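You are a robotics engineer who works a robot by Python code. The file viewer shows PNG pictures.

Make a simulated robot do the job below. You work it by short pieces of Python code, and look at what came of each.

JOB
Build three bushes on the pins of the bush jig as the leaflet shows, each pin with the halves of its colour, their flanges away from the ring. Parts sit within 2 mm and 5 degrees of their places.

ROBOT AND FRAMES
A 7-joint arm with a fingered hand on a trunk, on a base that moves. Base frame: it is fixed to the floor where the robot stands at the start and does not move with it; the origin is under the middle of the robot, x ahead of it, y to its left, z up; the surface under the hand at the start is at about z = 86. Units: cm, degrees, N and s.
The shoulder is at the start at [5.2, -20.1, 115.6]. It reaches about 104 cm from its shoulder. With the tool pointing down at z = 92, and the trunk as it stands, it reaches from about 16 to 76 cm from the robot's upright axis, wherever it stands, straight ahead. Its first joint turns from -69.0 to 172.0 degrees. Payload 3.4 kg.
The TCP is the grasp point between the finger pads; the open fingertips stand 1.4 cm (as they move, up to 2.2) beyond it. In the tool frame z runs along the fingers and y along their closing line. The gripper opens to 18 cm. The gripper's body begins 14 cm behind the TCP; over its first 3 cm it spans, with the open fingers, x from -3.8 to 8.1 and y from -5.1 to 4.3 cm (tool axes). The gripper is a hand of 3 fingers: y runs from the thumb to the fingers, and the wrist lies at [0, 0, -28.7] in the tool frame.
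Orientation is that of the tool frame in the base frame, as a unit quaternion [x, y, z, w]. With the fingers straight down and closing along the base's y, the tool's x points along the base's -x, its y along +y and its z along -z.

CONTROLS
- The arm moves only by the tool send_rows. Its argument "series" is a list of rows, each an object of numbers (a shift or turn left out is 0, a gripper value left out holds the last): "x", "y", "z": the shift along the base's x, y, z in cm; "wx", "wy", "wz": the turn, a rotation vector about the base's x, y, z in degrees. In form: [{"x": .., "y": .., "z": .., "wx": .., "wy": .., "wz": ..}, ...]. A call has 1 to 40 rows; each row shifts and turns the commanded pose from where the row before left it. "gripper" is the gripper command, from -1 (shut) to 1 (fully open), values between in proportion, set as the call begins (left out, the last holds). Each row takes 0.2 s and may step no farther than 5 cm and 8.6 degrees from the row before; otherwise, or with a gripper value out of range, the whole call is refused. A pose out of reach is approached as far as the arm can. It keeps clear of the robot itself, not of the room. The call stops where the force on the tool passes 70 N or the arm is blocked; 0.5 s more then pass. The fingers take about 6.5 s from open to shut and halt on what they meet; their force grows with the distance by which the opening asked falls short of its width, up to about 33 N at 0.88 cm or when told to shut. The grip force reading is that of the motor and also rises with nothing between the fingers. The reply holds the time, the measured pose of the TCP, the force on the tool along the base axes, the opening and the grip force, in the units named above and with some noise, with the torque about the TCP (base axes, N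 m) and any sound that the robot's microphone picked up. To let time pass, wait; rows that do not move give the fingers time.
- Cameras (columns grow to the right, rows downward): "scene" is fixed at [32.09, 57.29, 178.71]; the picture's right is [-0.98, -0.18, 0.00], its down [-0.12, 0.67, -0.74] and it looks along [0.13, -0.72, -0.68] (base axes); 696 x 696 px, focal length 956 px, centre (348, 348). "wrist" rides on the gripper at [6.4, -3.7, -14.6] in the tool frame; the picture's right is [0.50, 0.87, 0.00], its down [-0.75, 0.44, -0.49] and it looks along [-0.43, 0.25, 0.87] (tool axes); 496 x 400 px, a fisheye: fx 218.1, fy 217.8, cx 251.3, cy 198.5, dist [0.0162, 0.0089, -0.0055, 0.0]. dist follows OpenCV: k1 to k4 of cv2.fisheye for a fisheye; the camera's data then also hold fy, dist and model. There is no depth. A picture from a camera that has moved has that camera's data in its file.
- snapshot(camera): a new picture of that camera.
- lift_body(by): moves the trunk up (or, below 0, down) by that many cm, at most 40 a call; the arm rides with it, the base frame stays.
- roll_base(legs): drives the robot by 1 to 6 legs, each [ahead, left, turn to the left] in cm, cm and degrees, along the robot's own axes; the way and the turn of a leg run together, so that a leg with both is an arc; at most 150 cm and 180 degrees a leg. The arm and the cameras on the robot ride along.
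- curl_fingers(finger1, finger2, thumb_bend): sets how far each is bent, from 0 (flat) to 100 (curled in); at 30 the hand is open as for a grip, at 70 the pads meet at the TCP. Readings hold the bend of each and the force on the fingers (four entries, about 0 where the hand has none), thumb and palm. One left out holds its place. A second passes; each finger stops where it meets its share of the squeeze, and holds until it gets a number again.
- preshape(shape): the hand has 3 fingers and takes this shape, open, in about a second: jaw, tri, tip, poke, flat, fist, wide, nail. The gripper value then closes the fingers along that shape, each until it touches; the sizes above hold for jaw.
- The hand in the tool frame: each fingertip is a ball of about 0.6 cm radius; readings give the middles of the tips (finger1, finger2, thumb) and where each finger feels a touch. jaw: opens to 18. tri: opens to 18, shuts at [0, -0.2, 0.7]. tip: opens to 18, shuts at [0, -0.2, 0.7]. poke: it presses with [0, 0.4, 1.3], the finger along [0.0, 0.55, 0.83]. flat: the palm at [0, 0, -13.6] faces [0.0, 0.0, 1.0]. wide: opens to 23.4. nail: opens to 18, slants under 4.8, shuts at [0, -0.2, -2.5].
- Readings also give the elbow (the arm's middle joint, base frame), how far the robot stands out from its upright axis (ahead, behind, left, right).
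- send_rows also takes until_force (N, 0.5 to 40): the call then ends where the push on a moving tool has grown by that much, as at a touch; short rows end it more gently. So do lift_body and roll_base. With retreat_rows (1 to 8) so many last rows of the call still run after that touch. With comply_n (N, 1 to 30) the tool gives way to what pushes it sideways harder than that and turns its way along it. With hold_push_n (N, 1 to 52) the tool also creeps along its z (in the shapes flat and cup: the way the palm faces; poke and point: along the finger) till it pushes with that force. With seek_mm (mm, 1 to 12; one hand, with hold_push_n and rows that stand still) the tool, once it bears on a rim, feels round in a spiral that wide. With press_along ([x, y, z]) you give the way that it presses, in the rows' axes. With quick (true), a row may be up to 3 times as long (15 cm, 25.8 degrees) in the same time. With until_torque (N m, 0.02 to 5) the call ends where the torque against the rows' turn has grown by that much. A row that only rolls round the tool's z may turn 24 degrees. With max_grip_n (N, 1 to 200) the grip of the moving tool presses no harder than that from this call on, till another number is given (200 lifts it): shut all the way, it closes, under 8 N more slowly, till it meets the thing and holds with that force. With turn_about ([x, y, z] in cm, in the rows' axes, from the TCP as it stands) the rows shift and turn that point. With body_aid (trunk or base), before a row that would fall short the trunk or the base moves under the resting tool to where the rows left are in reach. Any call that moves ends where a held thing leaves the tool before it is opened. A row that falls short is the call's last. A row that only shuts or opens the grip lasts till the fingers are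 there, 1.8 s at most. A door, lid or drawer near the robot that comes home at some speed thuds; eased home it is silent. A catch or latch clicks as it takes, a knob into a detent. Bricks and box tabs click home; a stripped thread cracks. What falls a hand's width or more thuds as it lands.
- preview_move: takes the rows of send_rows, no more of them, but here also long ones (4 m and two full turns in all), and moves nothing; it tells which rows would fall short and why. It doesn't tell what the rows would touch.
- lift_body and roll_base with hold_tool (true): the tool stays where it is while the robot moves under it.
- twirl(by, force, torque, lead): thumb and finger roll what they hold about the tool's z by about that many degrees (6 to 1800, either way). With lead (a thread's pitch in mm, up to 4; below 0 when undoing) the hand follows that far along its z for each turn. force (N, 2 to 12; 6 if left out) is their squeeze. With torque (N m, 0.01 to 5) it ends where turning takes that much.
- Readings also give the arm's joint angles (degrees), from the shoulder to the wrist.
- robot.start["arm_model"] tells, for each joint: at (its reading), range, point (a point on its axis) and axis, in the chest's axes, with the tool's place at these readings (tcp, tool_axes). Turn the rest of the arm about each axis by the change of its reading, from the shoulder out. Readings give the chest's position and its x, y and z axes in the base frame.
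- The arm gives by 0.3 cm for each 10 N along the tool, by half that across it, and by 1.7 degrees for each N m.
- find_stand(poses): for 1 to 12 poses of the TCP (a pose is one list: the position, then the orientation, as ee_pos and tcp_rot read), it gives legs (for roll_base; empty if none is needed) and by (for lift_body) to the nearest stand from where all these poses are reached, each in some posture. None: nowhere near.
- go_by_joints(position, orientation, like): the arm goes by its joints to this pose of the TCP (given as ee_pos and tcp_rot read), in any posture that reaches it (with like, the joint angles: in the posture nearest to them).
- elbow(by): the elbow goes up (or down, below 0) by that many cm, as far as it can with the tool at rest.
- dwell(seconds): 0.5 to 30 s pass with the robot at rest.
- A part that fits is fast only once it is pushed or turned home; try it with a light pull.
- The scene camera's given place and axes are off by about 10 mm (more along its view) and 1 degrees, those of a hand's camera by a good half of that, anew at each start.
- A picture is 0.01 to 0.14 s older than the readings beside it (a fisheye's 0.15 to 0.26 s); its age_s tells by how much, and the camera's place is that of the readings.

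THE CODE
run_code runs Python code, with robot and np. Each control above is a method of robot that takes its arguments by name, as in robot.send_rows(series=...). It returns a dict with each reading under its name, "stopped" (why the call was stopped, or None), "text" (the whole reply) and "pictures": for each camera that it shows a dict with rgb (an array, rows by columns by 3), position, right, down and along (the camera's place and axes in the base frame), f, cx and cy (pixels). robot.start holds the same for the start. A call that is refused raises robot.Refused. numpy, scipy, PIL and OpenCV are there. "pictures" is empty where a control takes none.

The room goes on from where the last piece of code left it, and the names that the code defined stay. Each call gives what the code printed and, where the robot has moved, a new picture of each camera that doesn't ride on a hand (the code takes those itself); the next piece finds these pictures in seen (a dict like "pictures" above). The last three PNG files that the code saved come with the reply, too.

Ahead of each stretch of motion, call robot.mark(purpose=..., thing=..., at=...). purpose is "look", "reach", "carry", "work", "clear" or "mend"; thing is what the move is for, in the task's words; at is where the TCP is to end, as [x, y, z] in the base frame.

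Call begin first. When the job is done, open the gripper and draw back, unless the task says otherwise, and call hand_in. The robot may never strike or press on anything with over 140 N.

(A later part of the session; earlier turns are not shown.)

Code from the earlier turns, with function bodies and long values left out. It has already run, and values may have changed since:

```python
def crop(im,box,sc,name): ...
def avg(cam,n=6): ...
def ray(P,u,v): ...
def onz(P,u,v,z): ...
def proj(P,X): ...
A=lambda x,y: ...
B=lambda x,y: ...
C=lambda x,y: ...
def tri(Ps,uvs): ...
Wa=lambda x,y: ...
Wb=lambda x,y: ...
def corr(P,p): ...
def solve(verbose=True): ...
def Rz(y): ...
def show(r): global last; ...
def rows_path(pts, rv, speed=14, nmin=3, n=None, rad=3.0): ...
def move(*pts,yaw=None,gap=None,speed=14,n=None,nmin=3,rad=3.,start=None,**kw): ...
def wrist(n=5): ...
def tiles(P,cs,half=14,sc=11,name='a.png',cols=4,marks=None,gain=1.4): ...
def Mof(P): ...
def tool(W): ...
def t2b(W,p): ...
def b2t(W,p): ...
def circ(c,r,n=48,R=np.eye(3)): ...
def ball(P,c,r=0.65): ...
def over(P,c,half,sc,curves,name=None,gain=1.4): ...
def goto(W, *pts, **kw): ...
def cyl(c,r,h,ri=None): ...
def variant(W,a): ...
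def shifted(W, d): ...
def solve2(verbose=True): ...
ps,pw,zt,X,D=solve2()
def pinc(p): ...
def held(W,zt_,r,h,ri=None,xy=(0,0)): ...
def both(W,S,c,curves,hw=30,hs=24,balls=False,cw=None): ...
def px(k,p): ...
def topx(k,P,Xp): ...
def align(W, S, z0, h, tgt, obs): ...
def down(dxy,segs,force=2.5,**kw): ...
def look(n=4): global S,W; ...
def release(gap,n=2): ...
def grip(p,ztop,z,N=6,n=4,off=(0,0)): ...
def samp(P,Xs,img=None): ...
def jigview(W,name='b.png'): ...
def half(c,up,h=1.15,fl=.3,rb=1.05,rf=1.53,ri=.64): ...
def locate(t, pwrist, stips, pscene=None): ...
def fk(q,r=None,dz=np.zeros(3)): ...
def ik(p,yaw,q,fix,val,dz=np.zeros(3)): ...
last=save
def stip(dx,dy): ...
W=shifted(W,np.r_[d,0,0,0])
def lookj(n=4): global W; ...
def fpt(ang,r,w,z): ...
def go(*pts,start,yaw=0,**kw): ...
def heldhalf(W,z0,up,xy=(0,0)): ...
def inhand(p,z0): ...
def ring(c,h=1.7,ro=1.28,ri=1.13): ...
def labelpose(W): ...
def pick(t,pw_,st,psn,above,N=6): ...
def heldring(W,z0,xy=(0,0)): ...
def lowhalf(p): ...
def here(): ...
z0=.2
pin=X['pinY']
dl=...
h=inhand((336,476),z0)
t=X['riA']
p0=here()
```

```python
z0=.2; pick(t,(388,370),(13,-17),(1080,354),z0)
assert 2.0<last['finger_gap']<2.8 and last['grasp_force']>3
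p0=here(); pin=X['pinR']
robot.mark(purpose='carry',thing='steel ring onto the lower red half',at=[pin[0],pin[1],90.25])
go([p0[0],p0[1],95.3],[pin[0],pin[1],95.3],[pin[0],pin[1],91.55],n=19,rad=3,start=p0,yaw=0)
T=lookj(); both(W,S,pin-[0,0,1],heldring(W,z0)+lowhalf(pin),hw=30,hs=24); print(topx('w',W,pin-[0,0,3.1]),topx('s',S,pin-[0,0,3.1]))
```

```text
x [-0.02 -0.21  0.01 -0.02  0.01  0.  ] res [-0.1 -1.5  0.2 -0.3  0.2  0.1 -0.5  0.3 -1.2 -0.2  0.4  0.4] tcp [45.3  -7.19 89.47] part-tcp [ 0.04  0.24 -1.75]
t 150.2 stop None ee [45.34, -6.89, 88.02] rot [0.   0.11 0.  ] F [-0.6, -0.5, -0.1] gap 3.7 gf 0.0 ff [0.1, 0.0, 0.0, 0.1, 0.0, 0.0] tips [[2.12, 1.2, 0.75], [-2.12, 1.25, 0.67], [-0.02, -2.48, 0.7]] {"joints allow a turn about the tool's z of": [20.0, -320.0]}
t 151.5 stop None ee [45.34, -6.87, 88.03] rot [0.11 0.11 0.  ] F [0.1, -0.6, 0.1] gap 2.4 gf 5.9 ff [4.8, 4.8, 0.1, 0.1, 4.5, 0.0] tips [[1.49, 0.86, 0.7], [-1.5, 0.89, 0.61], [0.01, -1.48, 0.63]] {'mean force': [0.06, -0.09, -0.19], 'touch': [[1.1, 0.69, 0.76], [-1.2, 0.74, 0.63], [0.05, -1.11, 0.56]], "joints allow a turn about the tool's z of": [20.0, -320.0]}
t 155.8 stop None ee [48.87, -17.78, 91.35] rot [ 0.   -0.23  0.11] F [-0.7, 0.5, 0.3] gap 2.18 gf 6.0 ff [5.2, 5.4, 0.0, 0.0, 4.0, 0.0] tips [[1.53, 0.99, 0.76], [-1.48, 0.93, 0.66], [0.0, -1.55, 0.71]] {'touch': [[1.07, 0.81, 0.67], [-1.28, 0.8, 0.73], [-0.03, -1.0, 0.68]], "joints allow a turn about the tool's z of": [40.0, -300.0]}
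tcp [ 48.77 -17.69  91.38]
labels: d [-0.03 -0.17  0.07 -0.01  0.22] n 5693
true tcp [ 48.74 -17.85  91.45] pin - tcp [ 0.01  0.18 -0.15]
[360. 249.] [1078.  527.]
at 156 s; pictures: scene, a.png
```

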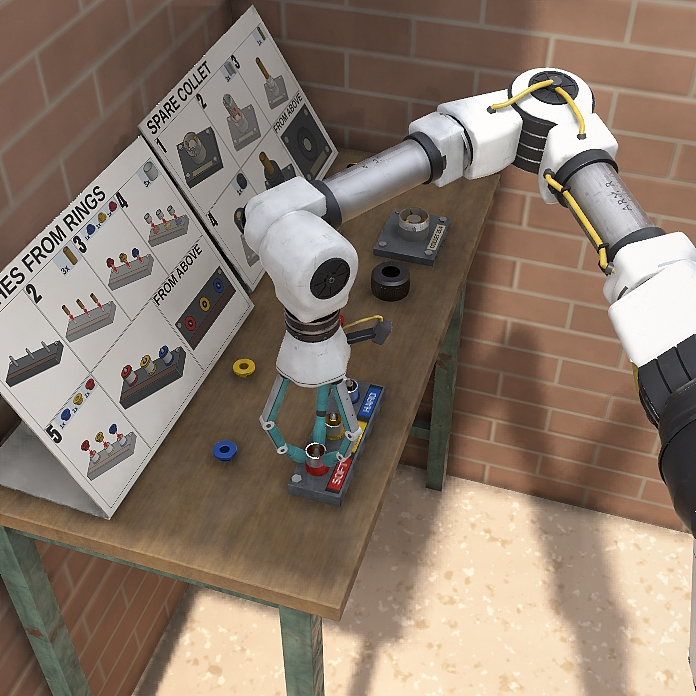

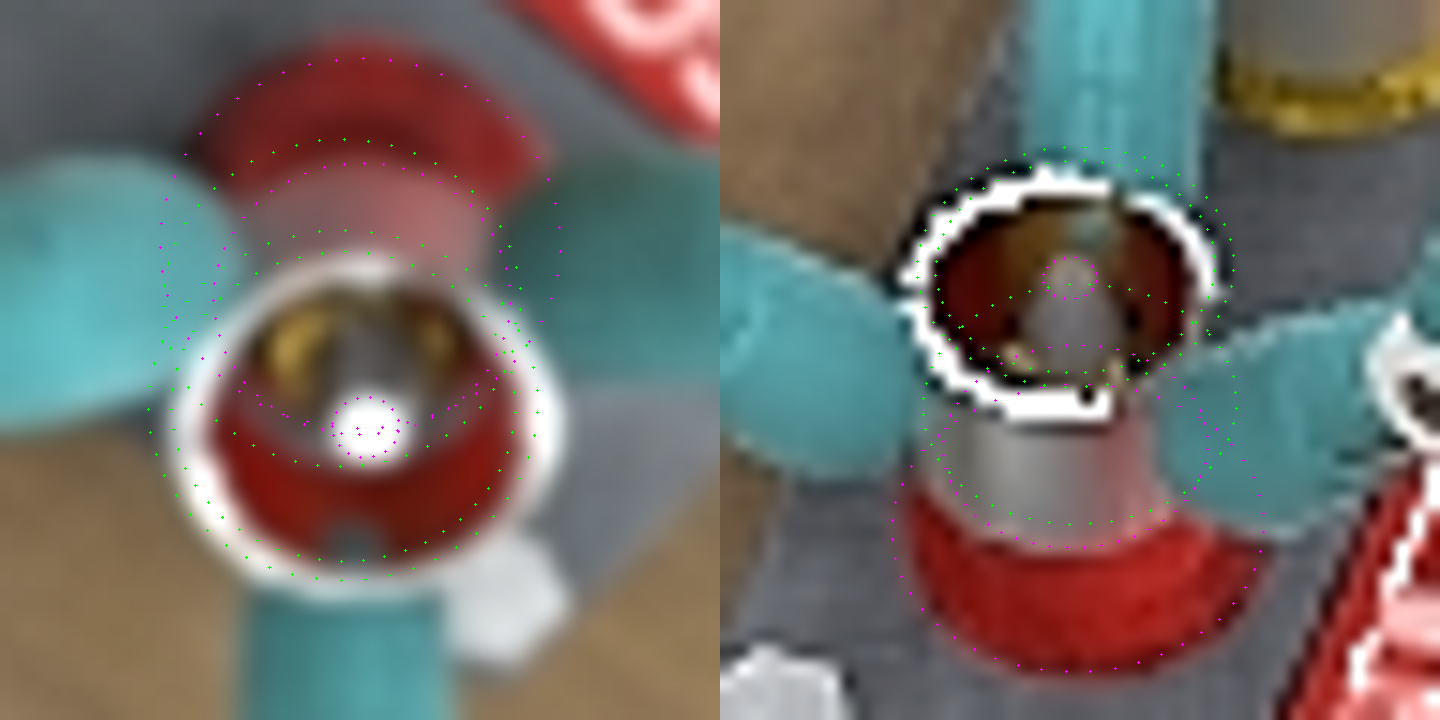

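```python
dl=align(W,S,z0,1.75,pin,[('w','held',0,(365,428),.3),('w','tgt',3.1,(366,240),.4),('s','held',0,(1059,293),.25),('s','tgt',3.1,(1085,528),.3)])
h=inhand((365,428),z0)
assert np.abs(dl[:2]).max()<.4
down(dl,[(.16,.08),(1.3,.12)],force=4)
T=lookj(); both(W,S,pin-[0,0,1.5],heldring(W,z0,h)+lowhalf(pin),hw=30,hs=24); print(pin-t2b(W,h))
```

```text
x [ 0.05  0.03 -0.06 -0.04  0.19  0.03  0.    0.   -0.05  0.01 -0.  ] res [-0.  -0.1 -0.2  0.1 -0.  -0.2 -0.3  0. ] 
to go (bottom) [-0.14 -0.03  1.89] (top) [-0.13 -0.04  0.14]
t 159.1 stop stopped in row 13: the force on the tool changed by as much as was asked; the commanded pose now lies on the row's line, as far along as the tool got ee [48.53, -17.65, 90.29] rot [ 0.   -0.23  0.11] F [0.6, 0.2, 2.0] gap 2.37 gf 6.0 ff [5.9, 6.5, 0.0, 0.0, 3.6, 0.0] tips [[1.38, 0.89, 0.61], [-1.49, 0.83, 0.6], [-0.01, -1.61, 0.71]] {'touch': [[1.01, 0.75, 0.6], [-1.25, 0.72, 0.59], [0.04, -1.08, 0.69]], "joints allow a turn about the tool's z of": [40.0, -300.0], 'stopped in row 13': "the force on the tool changed by as much as was asked; the commanded pose now lies on the row's line, as far along as the tool got"}
sank 1.06 of 1.46
tcp [ 48.56 -17.58  90.27]
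labels: d [-0.04 -0.18 -0.02 -0.02  0.32] n 5446
true tcp [ 48.52 -17.76  90.25] pin - tcp [0.23 0.08 1.05]
[ 0.19135186 -0.10688318  1.24636204]
at 159 s; pictures: scene, a.png
```

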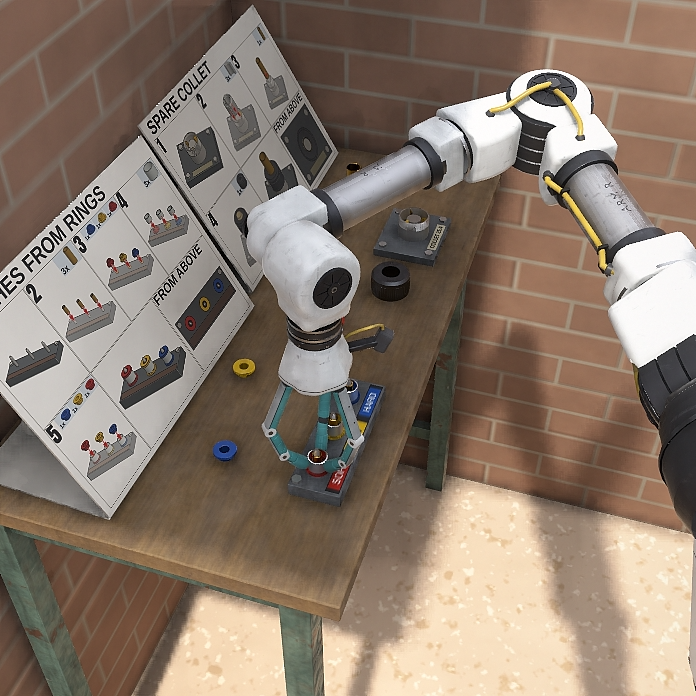

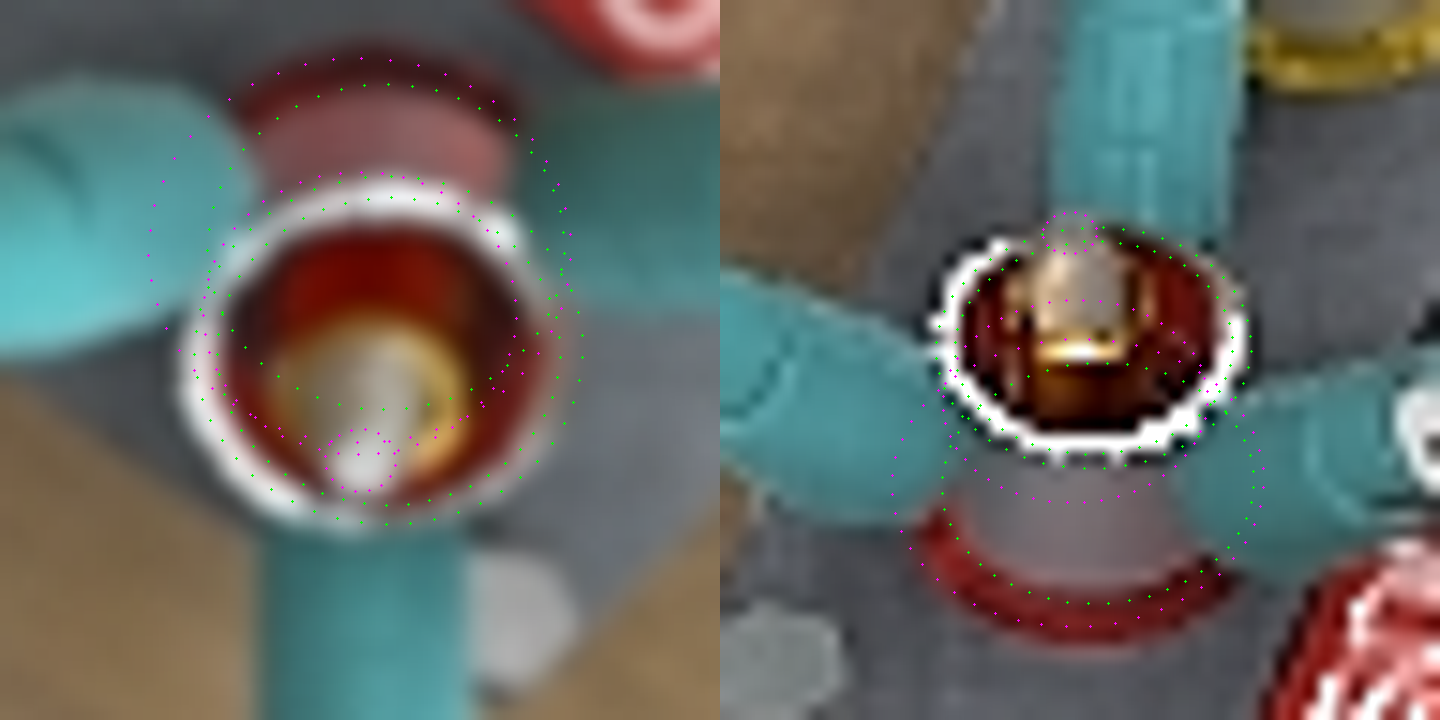

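```python
show(robot.send_rows(series=[dict(x=.07,y=-.03,z=.015)]*2))
T=lookj(); both(W,S,pin-[0,0,1.5],heldring(W,z0,h)+lowhalf(pin),hw=30,hs=24); print(pin-t2b(W,h))
```

```text
t 160.0 stop None ee [48.67, -17.66, 90.32] rot [ 0.   -0.23  0.11] F [-0.3, 0.0, 1.4] gap 2.38 gf 5.9 ff [6.0, 5.8, 0.1, 0.0, 3.7, 0.1] tips [[1.38, 0.89, 0.61], [-1.49, 0.83, 0.6], [-0.01, -1.61, 0.71]] {'touch': [[1.1, 0.74, 0.63], [-1.08, 0.65, 0.65], [0.06, -1.12, 0.73]], "joints allow a turn about the tool's z of": [40.0, -300.0]}
tcp [ 48.78 -17.82  90.23]
labels: d [-0.13 -0.04  0.03 -0.06  0.29] n 5474
true tcp [ 48.66 -17.86  90.26] pin - tcp [0.09 0.18 1.04]
[ 0.05498233 -0.00789206  1.24354441]
at 160 s; pictures: scene, a.png
```

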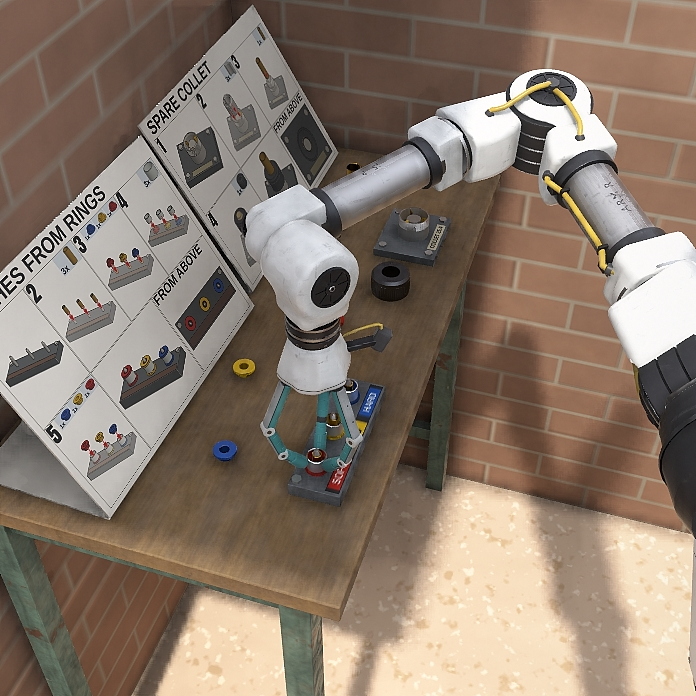

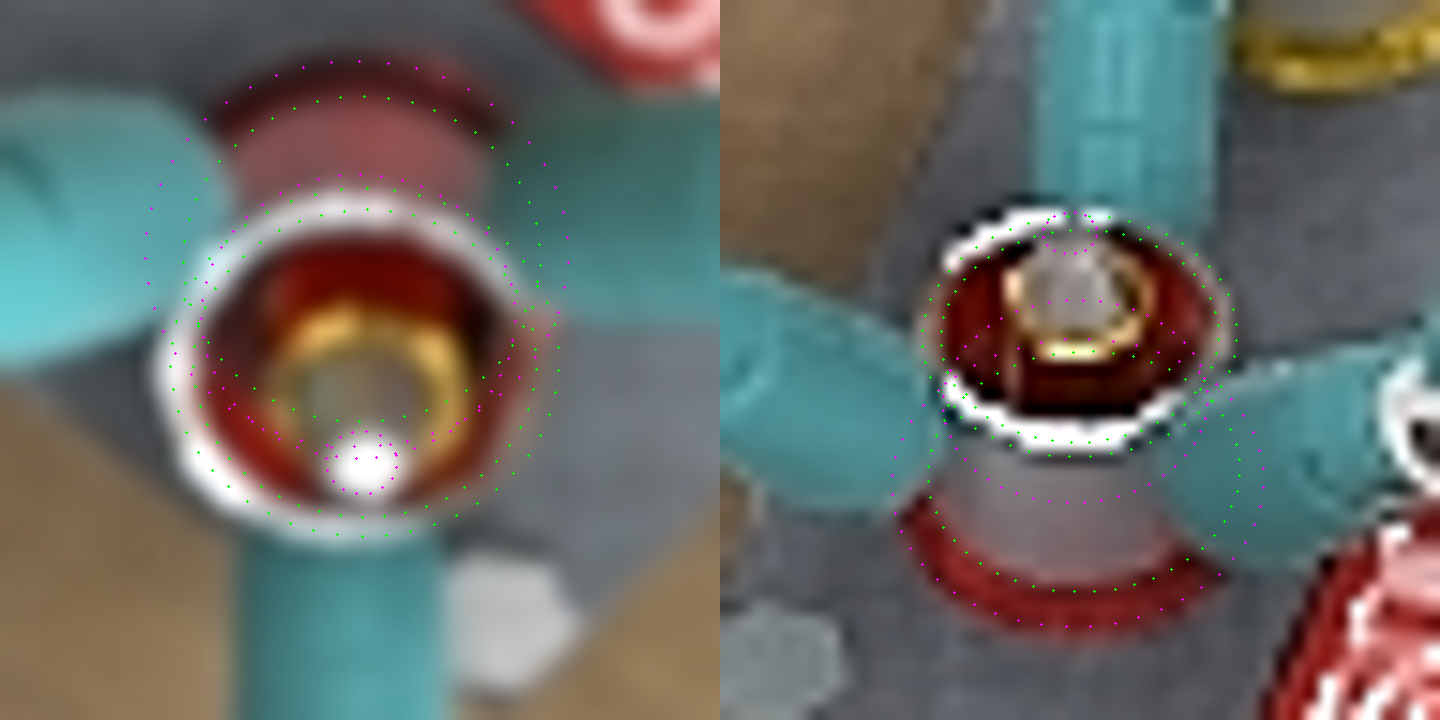

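```python
t=X['upB']
robot.mark(purpose='clear',thing='ring on the red pin',at=[pin[0],pin[1],94])
release(3.6); p0=here()
robot.mark(purpose='reach',thing='upper blue half (flange up)',at=[t[0],t[1],87.8])
go([p0[0],p0[1],95.],[t[0],t[1],93.3],[t[0],t[1],88.9],n=15,rad=2.2,start=p0,yaw=0,gap=4.2)
look(); both(W,S,t,half(t,True),balls=True,hw=40,hs=36)
crop(np.clip(S['rgb']*1.3,0,255),(290,365,380,490),6,'b.png')
```

```text
t 161.5 stop None ee [48.69, -17.65, 90.29] rot [ 0.   -0.23  0.11] F [-0.5, -0.1, 0.4] gap 3.43 gf 0.1 ff [0.0, 0.0, 0.0, 0.0, 0.1, 0.1] tips [[2.19, 1.25, 0.8], [-2.1, 1.25, 0.83], [-0.06, -2.39, 0.81]] {'mean force': [-0.19, -0.1, 0.29], "joints allow a turn about the tool's z of": [40.0, -300.0]}
t 164.9 stop None ee [60.98, -19.0, 88.94] rot [-0.11  0.11  0.11] F [0.0, 0.9, 0.7] gap 4.03 gf 0.1 ff [0.0, 0.1, 0.1, 0.1, 0.0, 0.0] tips [[2.38, 1.4, 0.82], [-2.3, 1.41, 0.71], [0.03, -2.7, 0.81]] {"joints allow a turn about the tool's z of": [50.0, -290.0]}
tcp [ 61.06 -19.17  88.84]
at 165 s; pictures: scene, a.png, b.png
```

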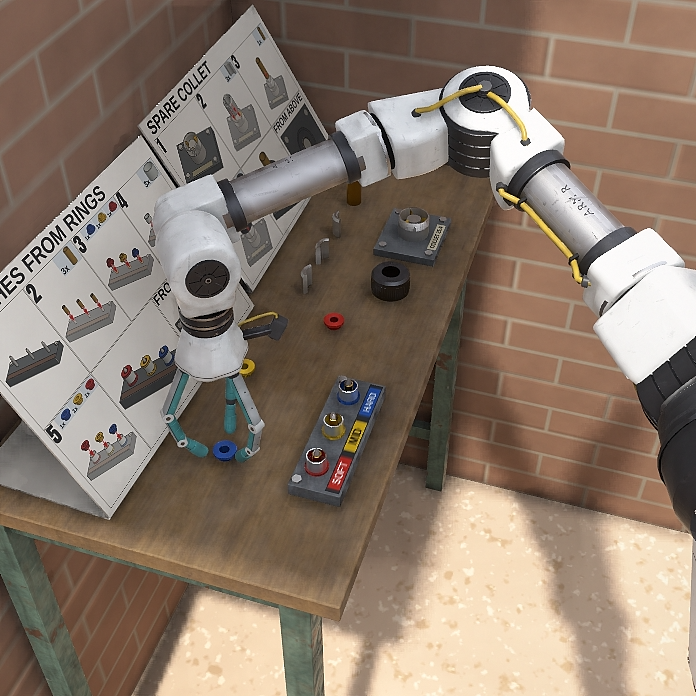

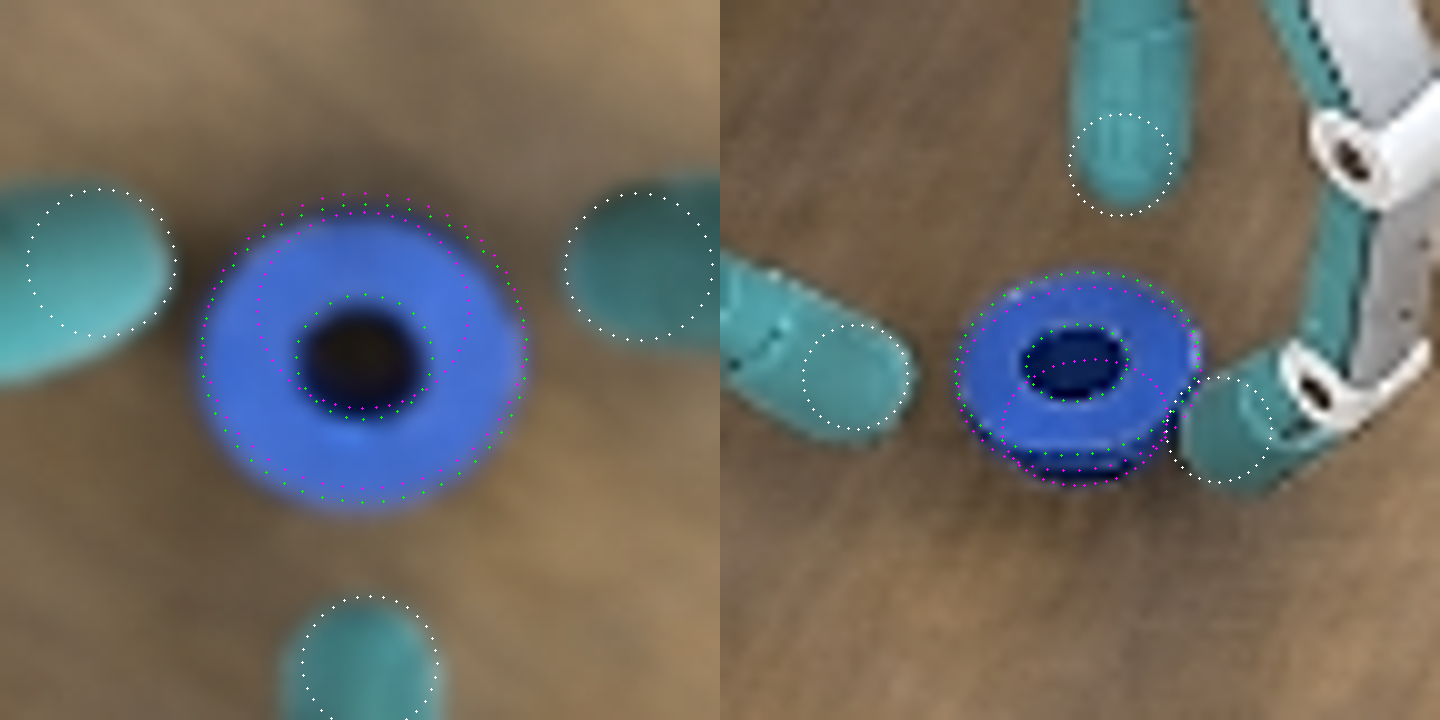

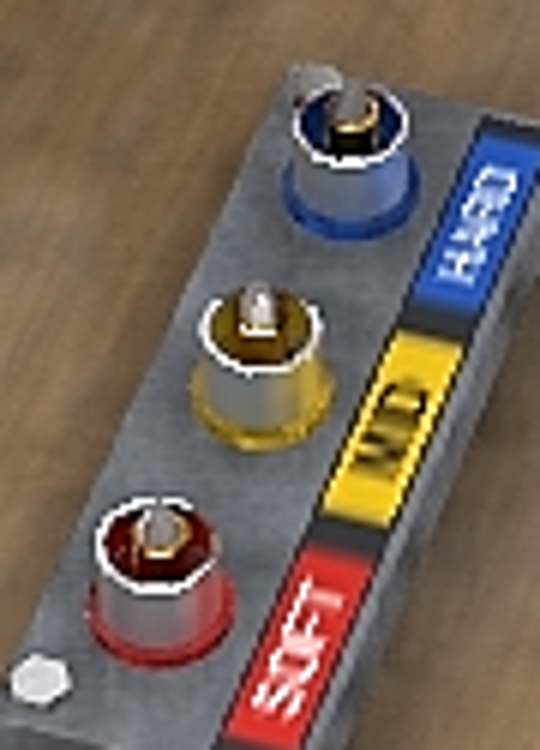

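```python
z0=.58; pick(t,(361,368),(8,-6),(1076,363),z0)
look(); both(W,S,t,half(t,True),balls=True,hw=40,hs=36)
```

```text
x [-0.11 -0.03  0.06  0.02  0.01  0.  ] res [-0.5 -0.7  0.2  0.3  0.1  0.   0.1 -0.2  0.1  0.4 -0.  -0.1] tcp [ 60.96 -19.2   88.9 ] part-tcp [ 0.03 -0.02 -1.7 ]
t 166.0 stop None ee [60.99, -19.12, 87.72] rot [-0.11  0.11  0.11] F [-0.5, 0.8, -0.1] gap 4.03 gf 0.1 ff [0.0, 0.1, 0.0, 0.0, 0.0, 0.1] tips [[2.38, 1.4, 0.82], [-2.3, 1.41, 0.71], [0.03, -2.7, 0.81]] {"joints allow a turn about the tool's z of": [50.0, -290.0]}
t 167.5 stop None ee [61.0, -19.13, 87.72] rot [-0.11  0.11  0.11] F [0.1, 1.0, -0.1] gap 2.63 gf 6.1 ff [5.7, 5.8, 0.1, 0.1, 6.0, 0.0] tips [[1.62, 1.07, 0.64], [-1.62, 0.95, 0.74], [0.0, -1.81, 0.7]] {'mean force': [-0.06, 0.02, 0.14], 'touch': [[1.31, 0.81, 0.62], [-1.27, 0.63, 0.7], [0.02, -1.44, 0.65]], "joints allow a turn about the tool's z of": [50.0, -290.0]}
tcp [ 61.05 -19.17  87.81]
at 168 s; pictures: scene, a.png
```

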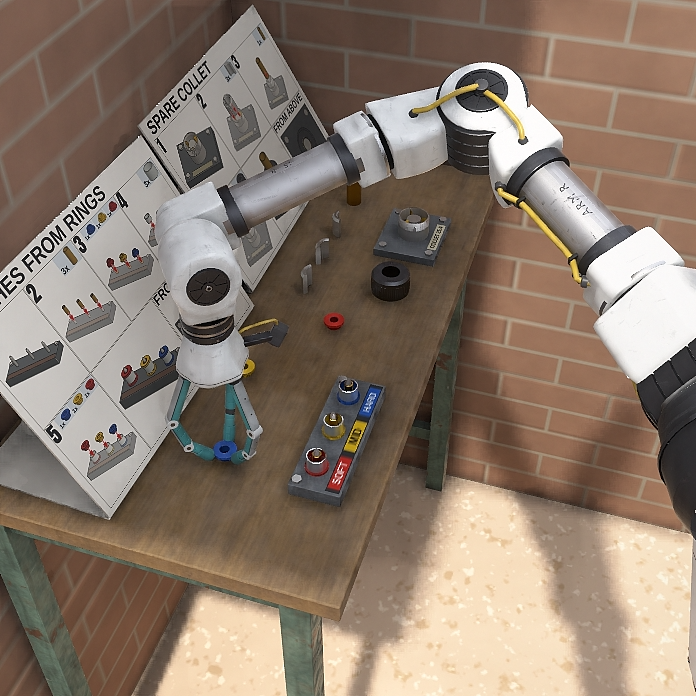

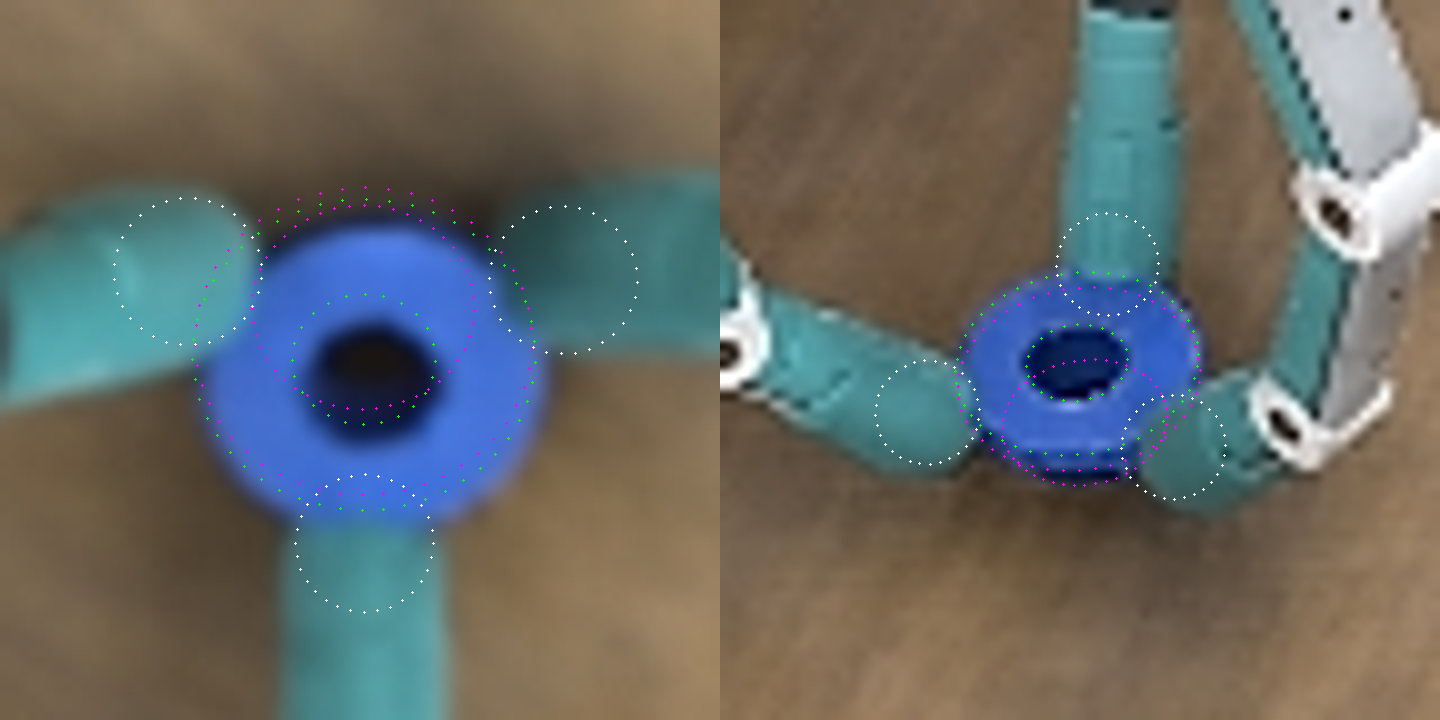

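```python
z0=.5; h=inhand((375,383),z0); print(h); off=Rz(0).apply(h)
p0=here(); pin=X['pinB']
robot.mark(purpose='carry',thing='upper blue half into the ring on the blue pin',at=[pin[0],pin[1],91.0])
go([p0[0],p0[1],95.3],[pin[0]-off[0],pin[1]-off[1],93.8],n=15,rad=3.5,start=p0,yaw=0)
def stack(p): return [np.r_[circ(np.r_[p[:2],90.13],1.28),circ(np.r_[p[:2],88.2],1.53),circ(p,.22,16)]]
T=lookj(); both(W,S,pin+[0,0,0],heldhalf(W,z0,True,h)+stack(pin),hw=36,hs=30); print(pin-t2b(W,h)); print(topx('w',W,pin-[0,0,3.1]),topx('s',S,pin-[0,0,3.1]))
```

```text
[-0.02747015  0.1166713   0.5       ]
t 170.9 stop None ee [46.97, -30.31, 94.01] rot [0.   0.   0.11] F [0.0, 0.0, -1.0] gap 2.63 gf 6.0 ff [6.0, 5.9, 0.1, 0.0, 6.1, 0.0] tips [[1.71, 1.0, 0.7], [-1.62, 0.95, 0.74], [0.0, -1.81, 0.7]] {'touch': [[1.36, 0.75, 0.63], [-1.36, 0.71, 0.69], [0.06, -1.38, 0.63]], "joints allow a turn about the tool's z of": [50.0, -280.0]}
tcp [ 46.97 -30.32  93.87]
labels: d [ 0.21  0.13  0.01 -0.05  0.03] n 1792
true tcp [ 47.17 -30.19  93.88] pin - tcp [-0.23 -0.06 -2.58]
[-0.25524435 -0.1720015  -2.07825299]
[358. 249.] [1084.  561.]
at 171 s; pictures: scene, a.png
```

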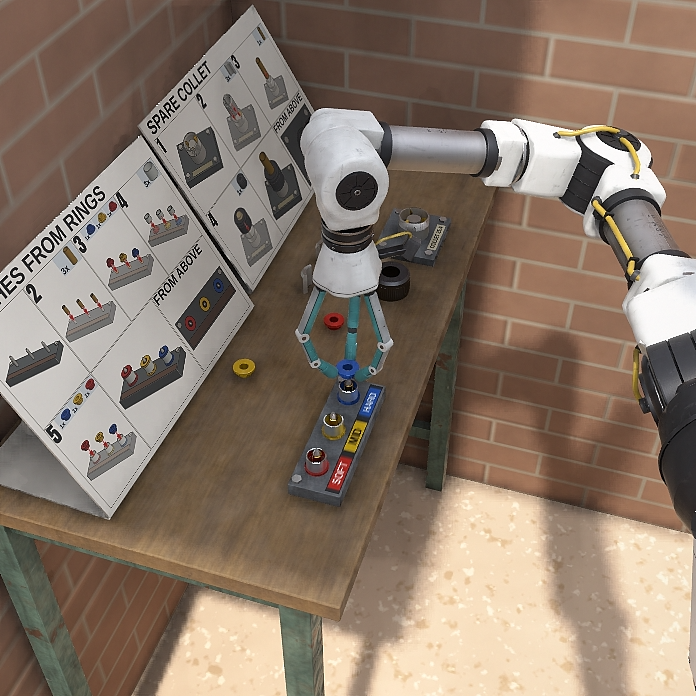

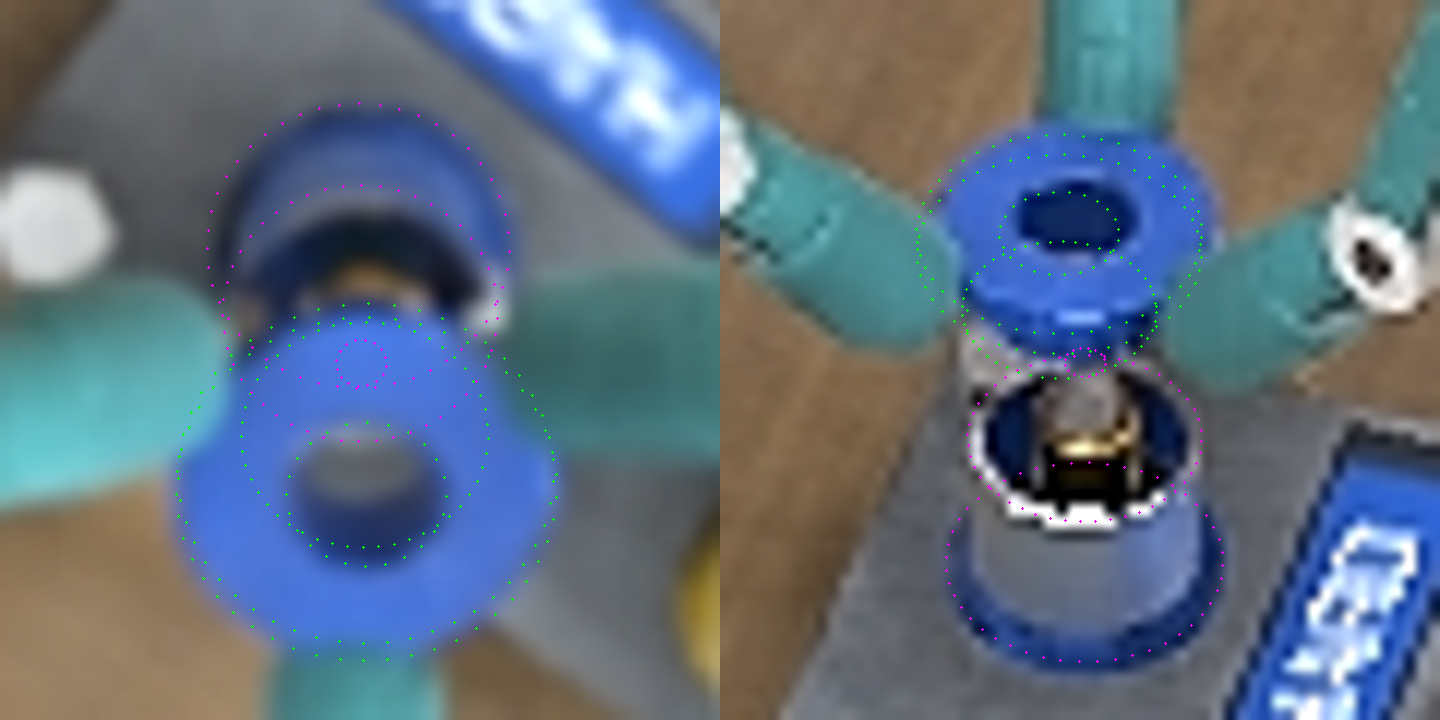

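```python
dl=align(W,S,z0,1.17,pin,[('w','held',0,(367,495),.3),('w','tgt',3.1,(364,250),.4),('s','held',0,(1077,217),.25),('s','tgt',3.1,(1085,564),.25)])
move([dl[0],dl[1],dl[2]-.5],start=np.zeros(3),n=4)
T=lookj(); both(W,S,pin,heldhalf(W,z0,True,h)+stack(pin),hw=30,hs=24); print(pin-t2b(W,h)); print(topx('w',W,pin),topx('s',S,pin),topx('w',W,pin-[0,0,3.1]),topx('s',S,pin-[0,0,3.1]))
```

```text
x [-0.08 -0.06  0.08  0.04  0.08 -0.1   0.   -0.   -0.03  0.01 -0.03] res [ 0.2 -0.7 -0.5  0.9 -0.9 -0.1  0.6 -0. ] 
to go (bottom) [-0.14 -0.06 -1.12] (top) [-0.14 -0.06 -2.29]
t 172.1 stop None ee [46.84, -30.58, 92.32] rot [-0.11  0.11  0.11] F [0.3, -0.4, 0.2] gap 2.63 gf 6.3 ff [6.0, 5.9, 0.0, 0.0, 6.0, 0.0] tips [[1.71, 1.0, 0.7], [-1.62, 0.95, 0.74], [0.0, -1.81, 0.7]] {'touch': [[1.24, 0.81, 0.68], [-1.29, 0.72, 0.7], [-0.01, -1.33, 0.6]], "joints allow a turn about the tool's z of": [50.0, -280.0]}
tcp [ 47.05 -30.48  92.3 ]
labels: d [-0.14  0.1   0.02 -0.01  0.12] n 1530
true tcp [ 46.91 -30.38  92.32] pin - tcp [ 0.04  0.14 -1.02]
[ 0.01024375  0.01912034 -0.51902056]
[357. 361.] [1086.  363.] [352. 198.] [1086.  612.]
at 172 s; pictures: scene, a.png
```

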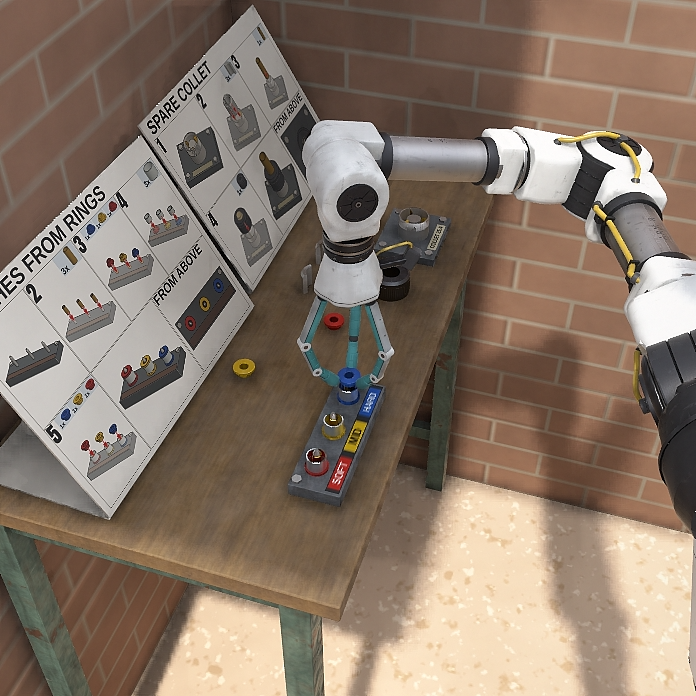

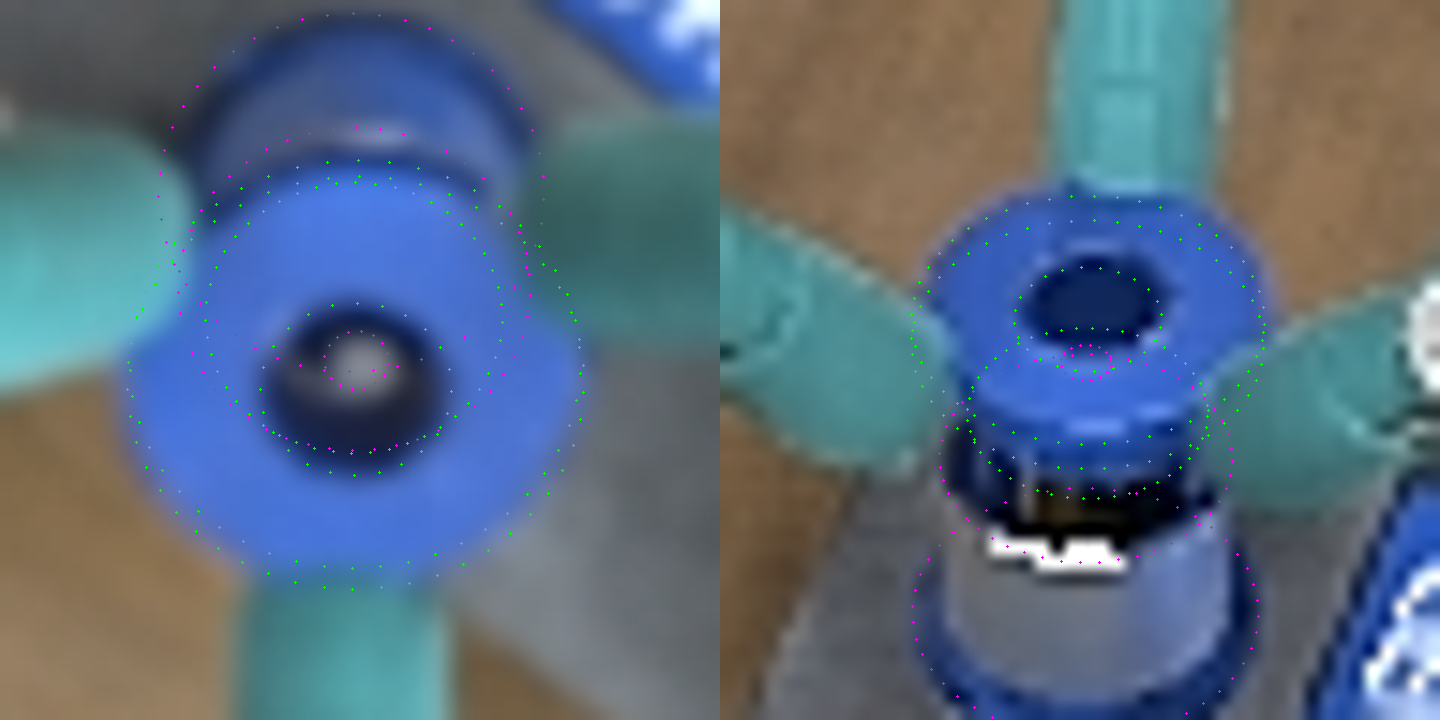

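```python
dl=align(W,S,z0,1.17,pin,[('w','held',0,(353,389),.3),('w','tgt',0,(362,366),.3),('w','tgt',3.1,(361,200),.4),('s','held',0,(1097,303),.25),('s','tgt',3.1,(1087,616),.25)])
assert np.abs(dl[:2]).max()<.3
down(dl*.85,[(.16,.08),(1.6,.11)],force=4)
T=lookj(); both(W,S,pin-[0,0,1.2],heldhalf(W,z0,True,h)+stack(pin),hw=30,hs=24); print(pin-t2b(W,h))
```

```text
x [-0.04 -0.06  0.04 -0.    0.07 -0.06 -0.    0.   -0.01  0.02 -0.02] res [-0.2 -0.1  0.5 -0.3 -0.7  0.4  0.   0.2 -0.1 -0.3] 
to go (bottom) [0.06 0.14 0.53] (top) [ 0.06  0.14 -0.64]
t 175.9 stop stopped in row 17: the force on the tool changed by as much as was asked; the commanded pose now lies on the row's line, as far along as the tool got ee [46.89, -30.29, 90.92] rot [-0.11  0.11  0.11] F [0.3, 0.1, 0.3] gap 2.48 gf 6.1 ff [4.8, 4.6, 0.1, 0.0, 4.0, 0.0] tips [[1.5, 0.86, 0.61], [-1.43, 0.71, 0.58], [-0.08, -1.71, 0.64]] {'touch': [[1.12, 0.69, 0.61], [-1.11, 0.62, 0.59], [0.01, -1.21, 0.59]], "joints allow a turn about the tool's z of": [50.0, -280.0], 'stopped in row 17': "the force on the tool changed by as much as was asked; the commanded pose now lies on the row's line, as far along as the tool got"}
sank 1.4 of 1.76
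tcp [ 46.99 -30.22  90.82]
labels: d [-0.09 -0.09  0.01  0.02  0.15] n 1333
true tcp [ 46.91 -30.31  90.83] pin - tcp [0.04 0.06 0.47]
[ 0.01322501 -0.05612174  0.96509152]
at 176 s; pictures: scene, a.png
```

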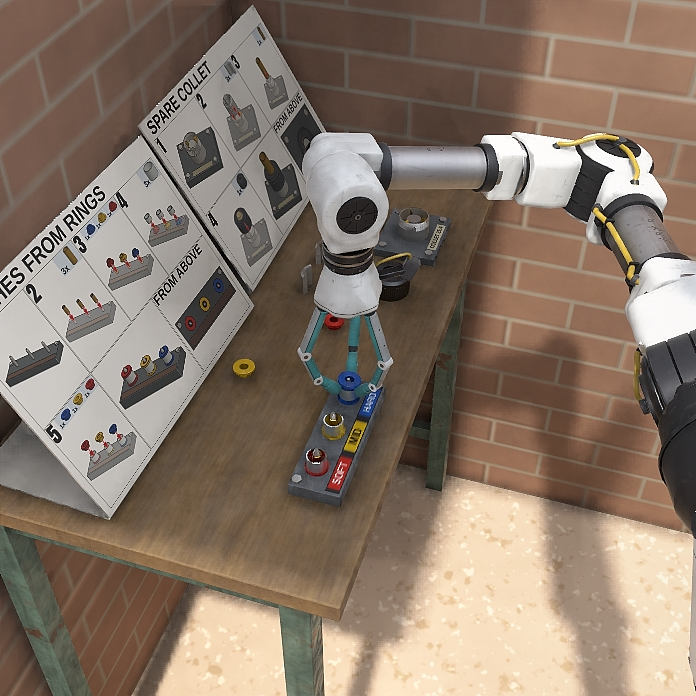

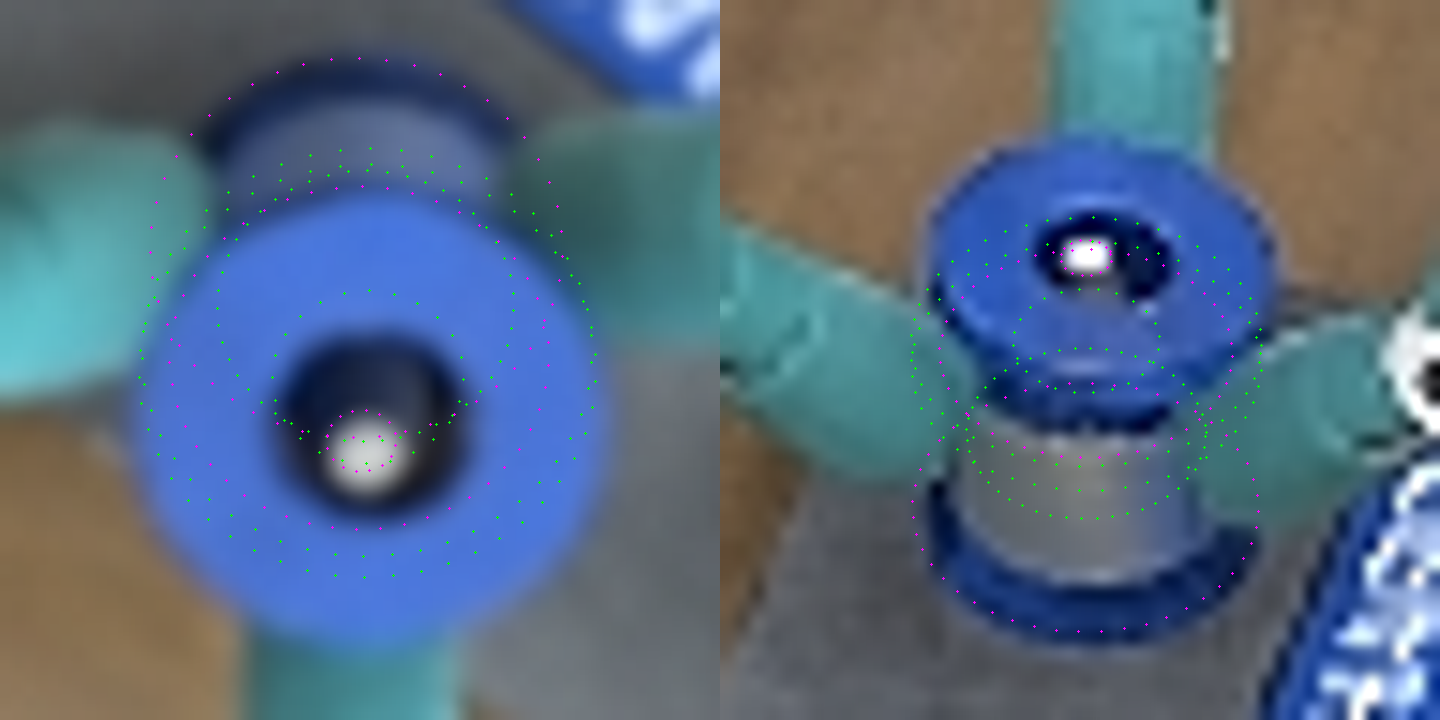

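```python
robot.mark(purpose='mend',thing='upper blue half riding on the fingertips: open so it sinks into the ring',at=[pin[0],pin[1],90.9])
release(4.0)
T=lookj(); both(W,S,pin-[0,0,1.2],[np.concatenate(half(np.r_[pin[:2],90.46],True))]+stack(pin),hw=30,hs=24)
```

```text
t 177.3 stop None ee [46.9, -30.29, 90.95] rot [-0.11  0.11  0.11] F [-0.6, -0.7, 0.0] gap 4.1 gf 0.1 ff [0.0, 0.0, 0.0, 0.0, 0.0, 0.1] tips [[2.33, 1.29, 0.71], [-2.28, 1.29, 0.68], [0.07, -2.67, 0.71]] {'mean force': [0.34, -0.03, -0.11], "joints allow a turn about the tool's z of": [50.0, -280.0]}
tcp [ 47.01 -30.22  90.84]
labels: d [-0.1  -0.06  0.02  0.13  0.04] n 1342
true tcp [ 46.91 -30.28  90.86] pin - tcp [0.04 0.03 0.44]
at 177 s; pictures: scene, a.png
```

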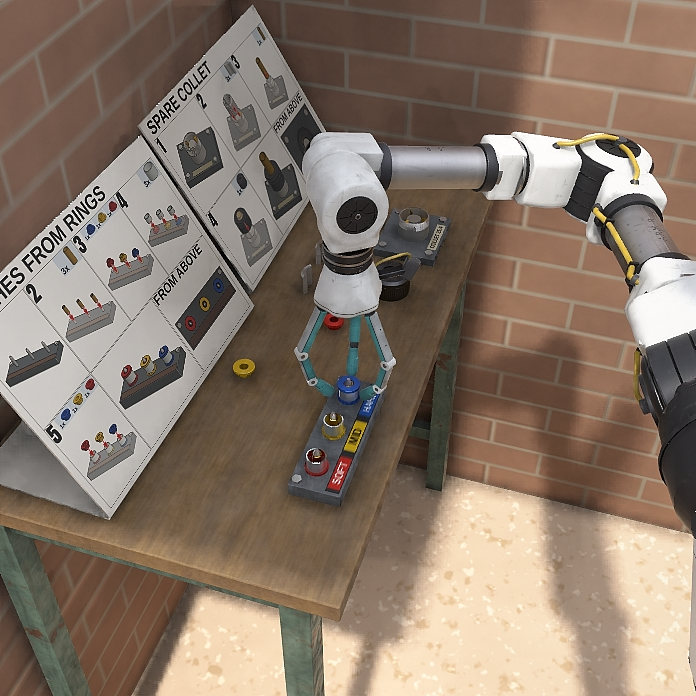

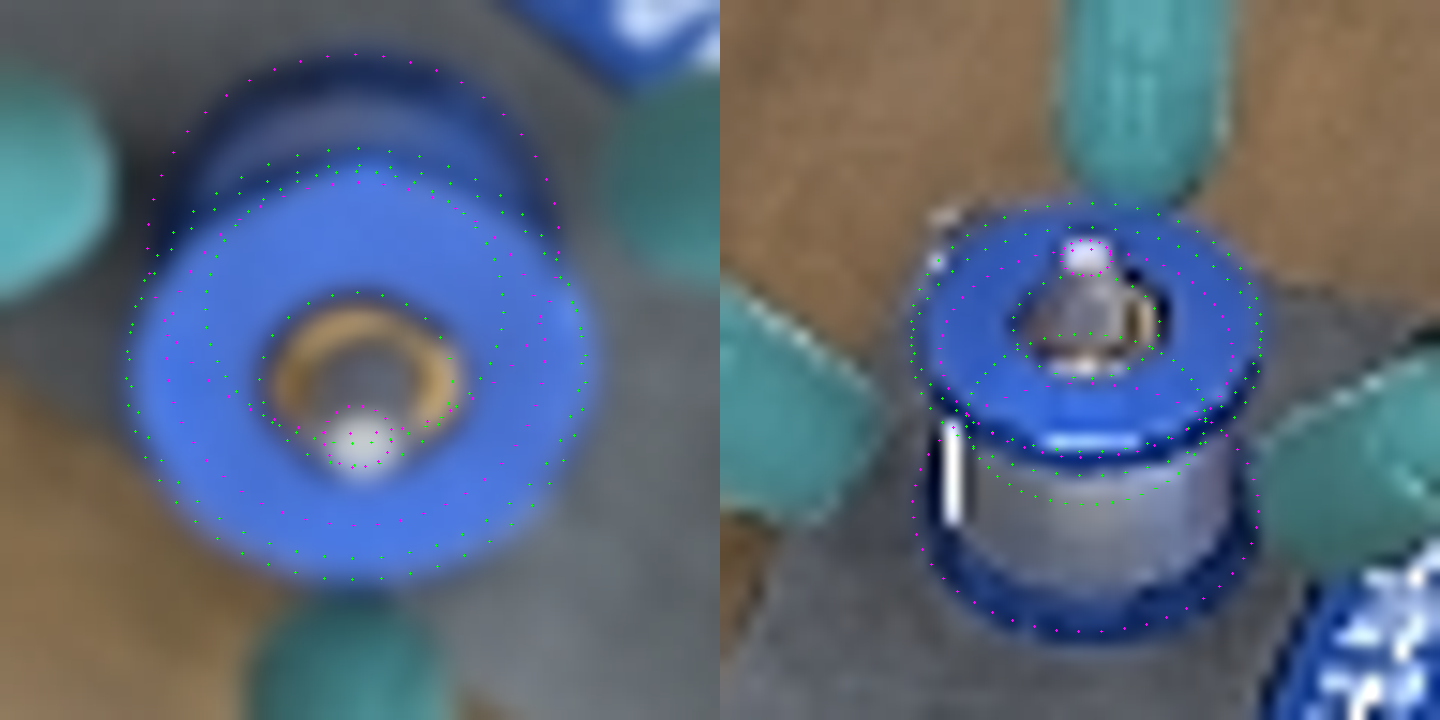

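```python
t=X['upR']; p0=here()
robot.mark(purpose='reach',thing='upper red half (flange up)',at=[t[0],t[1],87.85])
go([p0[0],p0[1],95.],[t[0],t[1],93.3],[t[0],t[1],88.9],n=16,rad=2.2,start=p0,yaw=0)
look(); both(W,S,t,half(t,True),balls=True,hw=40,hs=36)
```

```text
t 181.1 stop None ee [51.66, -45.96, 88.79] rot [ 0.23  0.   -0.34] F [0.2, 0.6, 0.3] gap 4.1 gf 0.0 ff [0.0, 0.0, 0.0, 0.0, 0.1, 0.0] tips [[2.33, 1.29, 0.71], [-2.28, 1.29, 0.68], [0.07, -2.67, 0.71]] {"joints allow a turn about the tool's z of": [80.0, -260.0]}
tcp [ 51.66 -45.95  88.76]
at 181 s; pictures: scene, a.png
```

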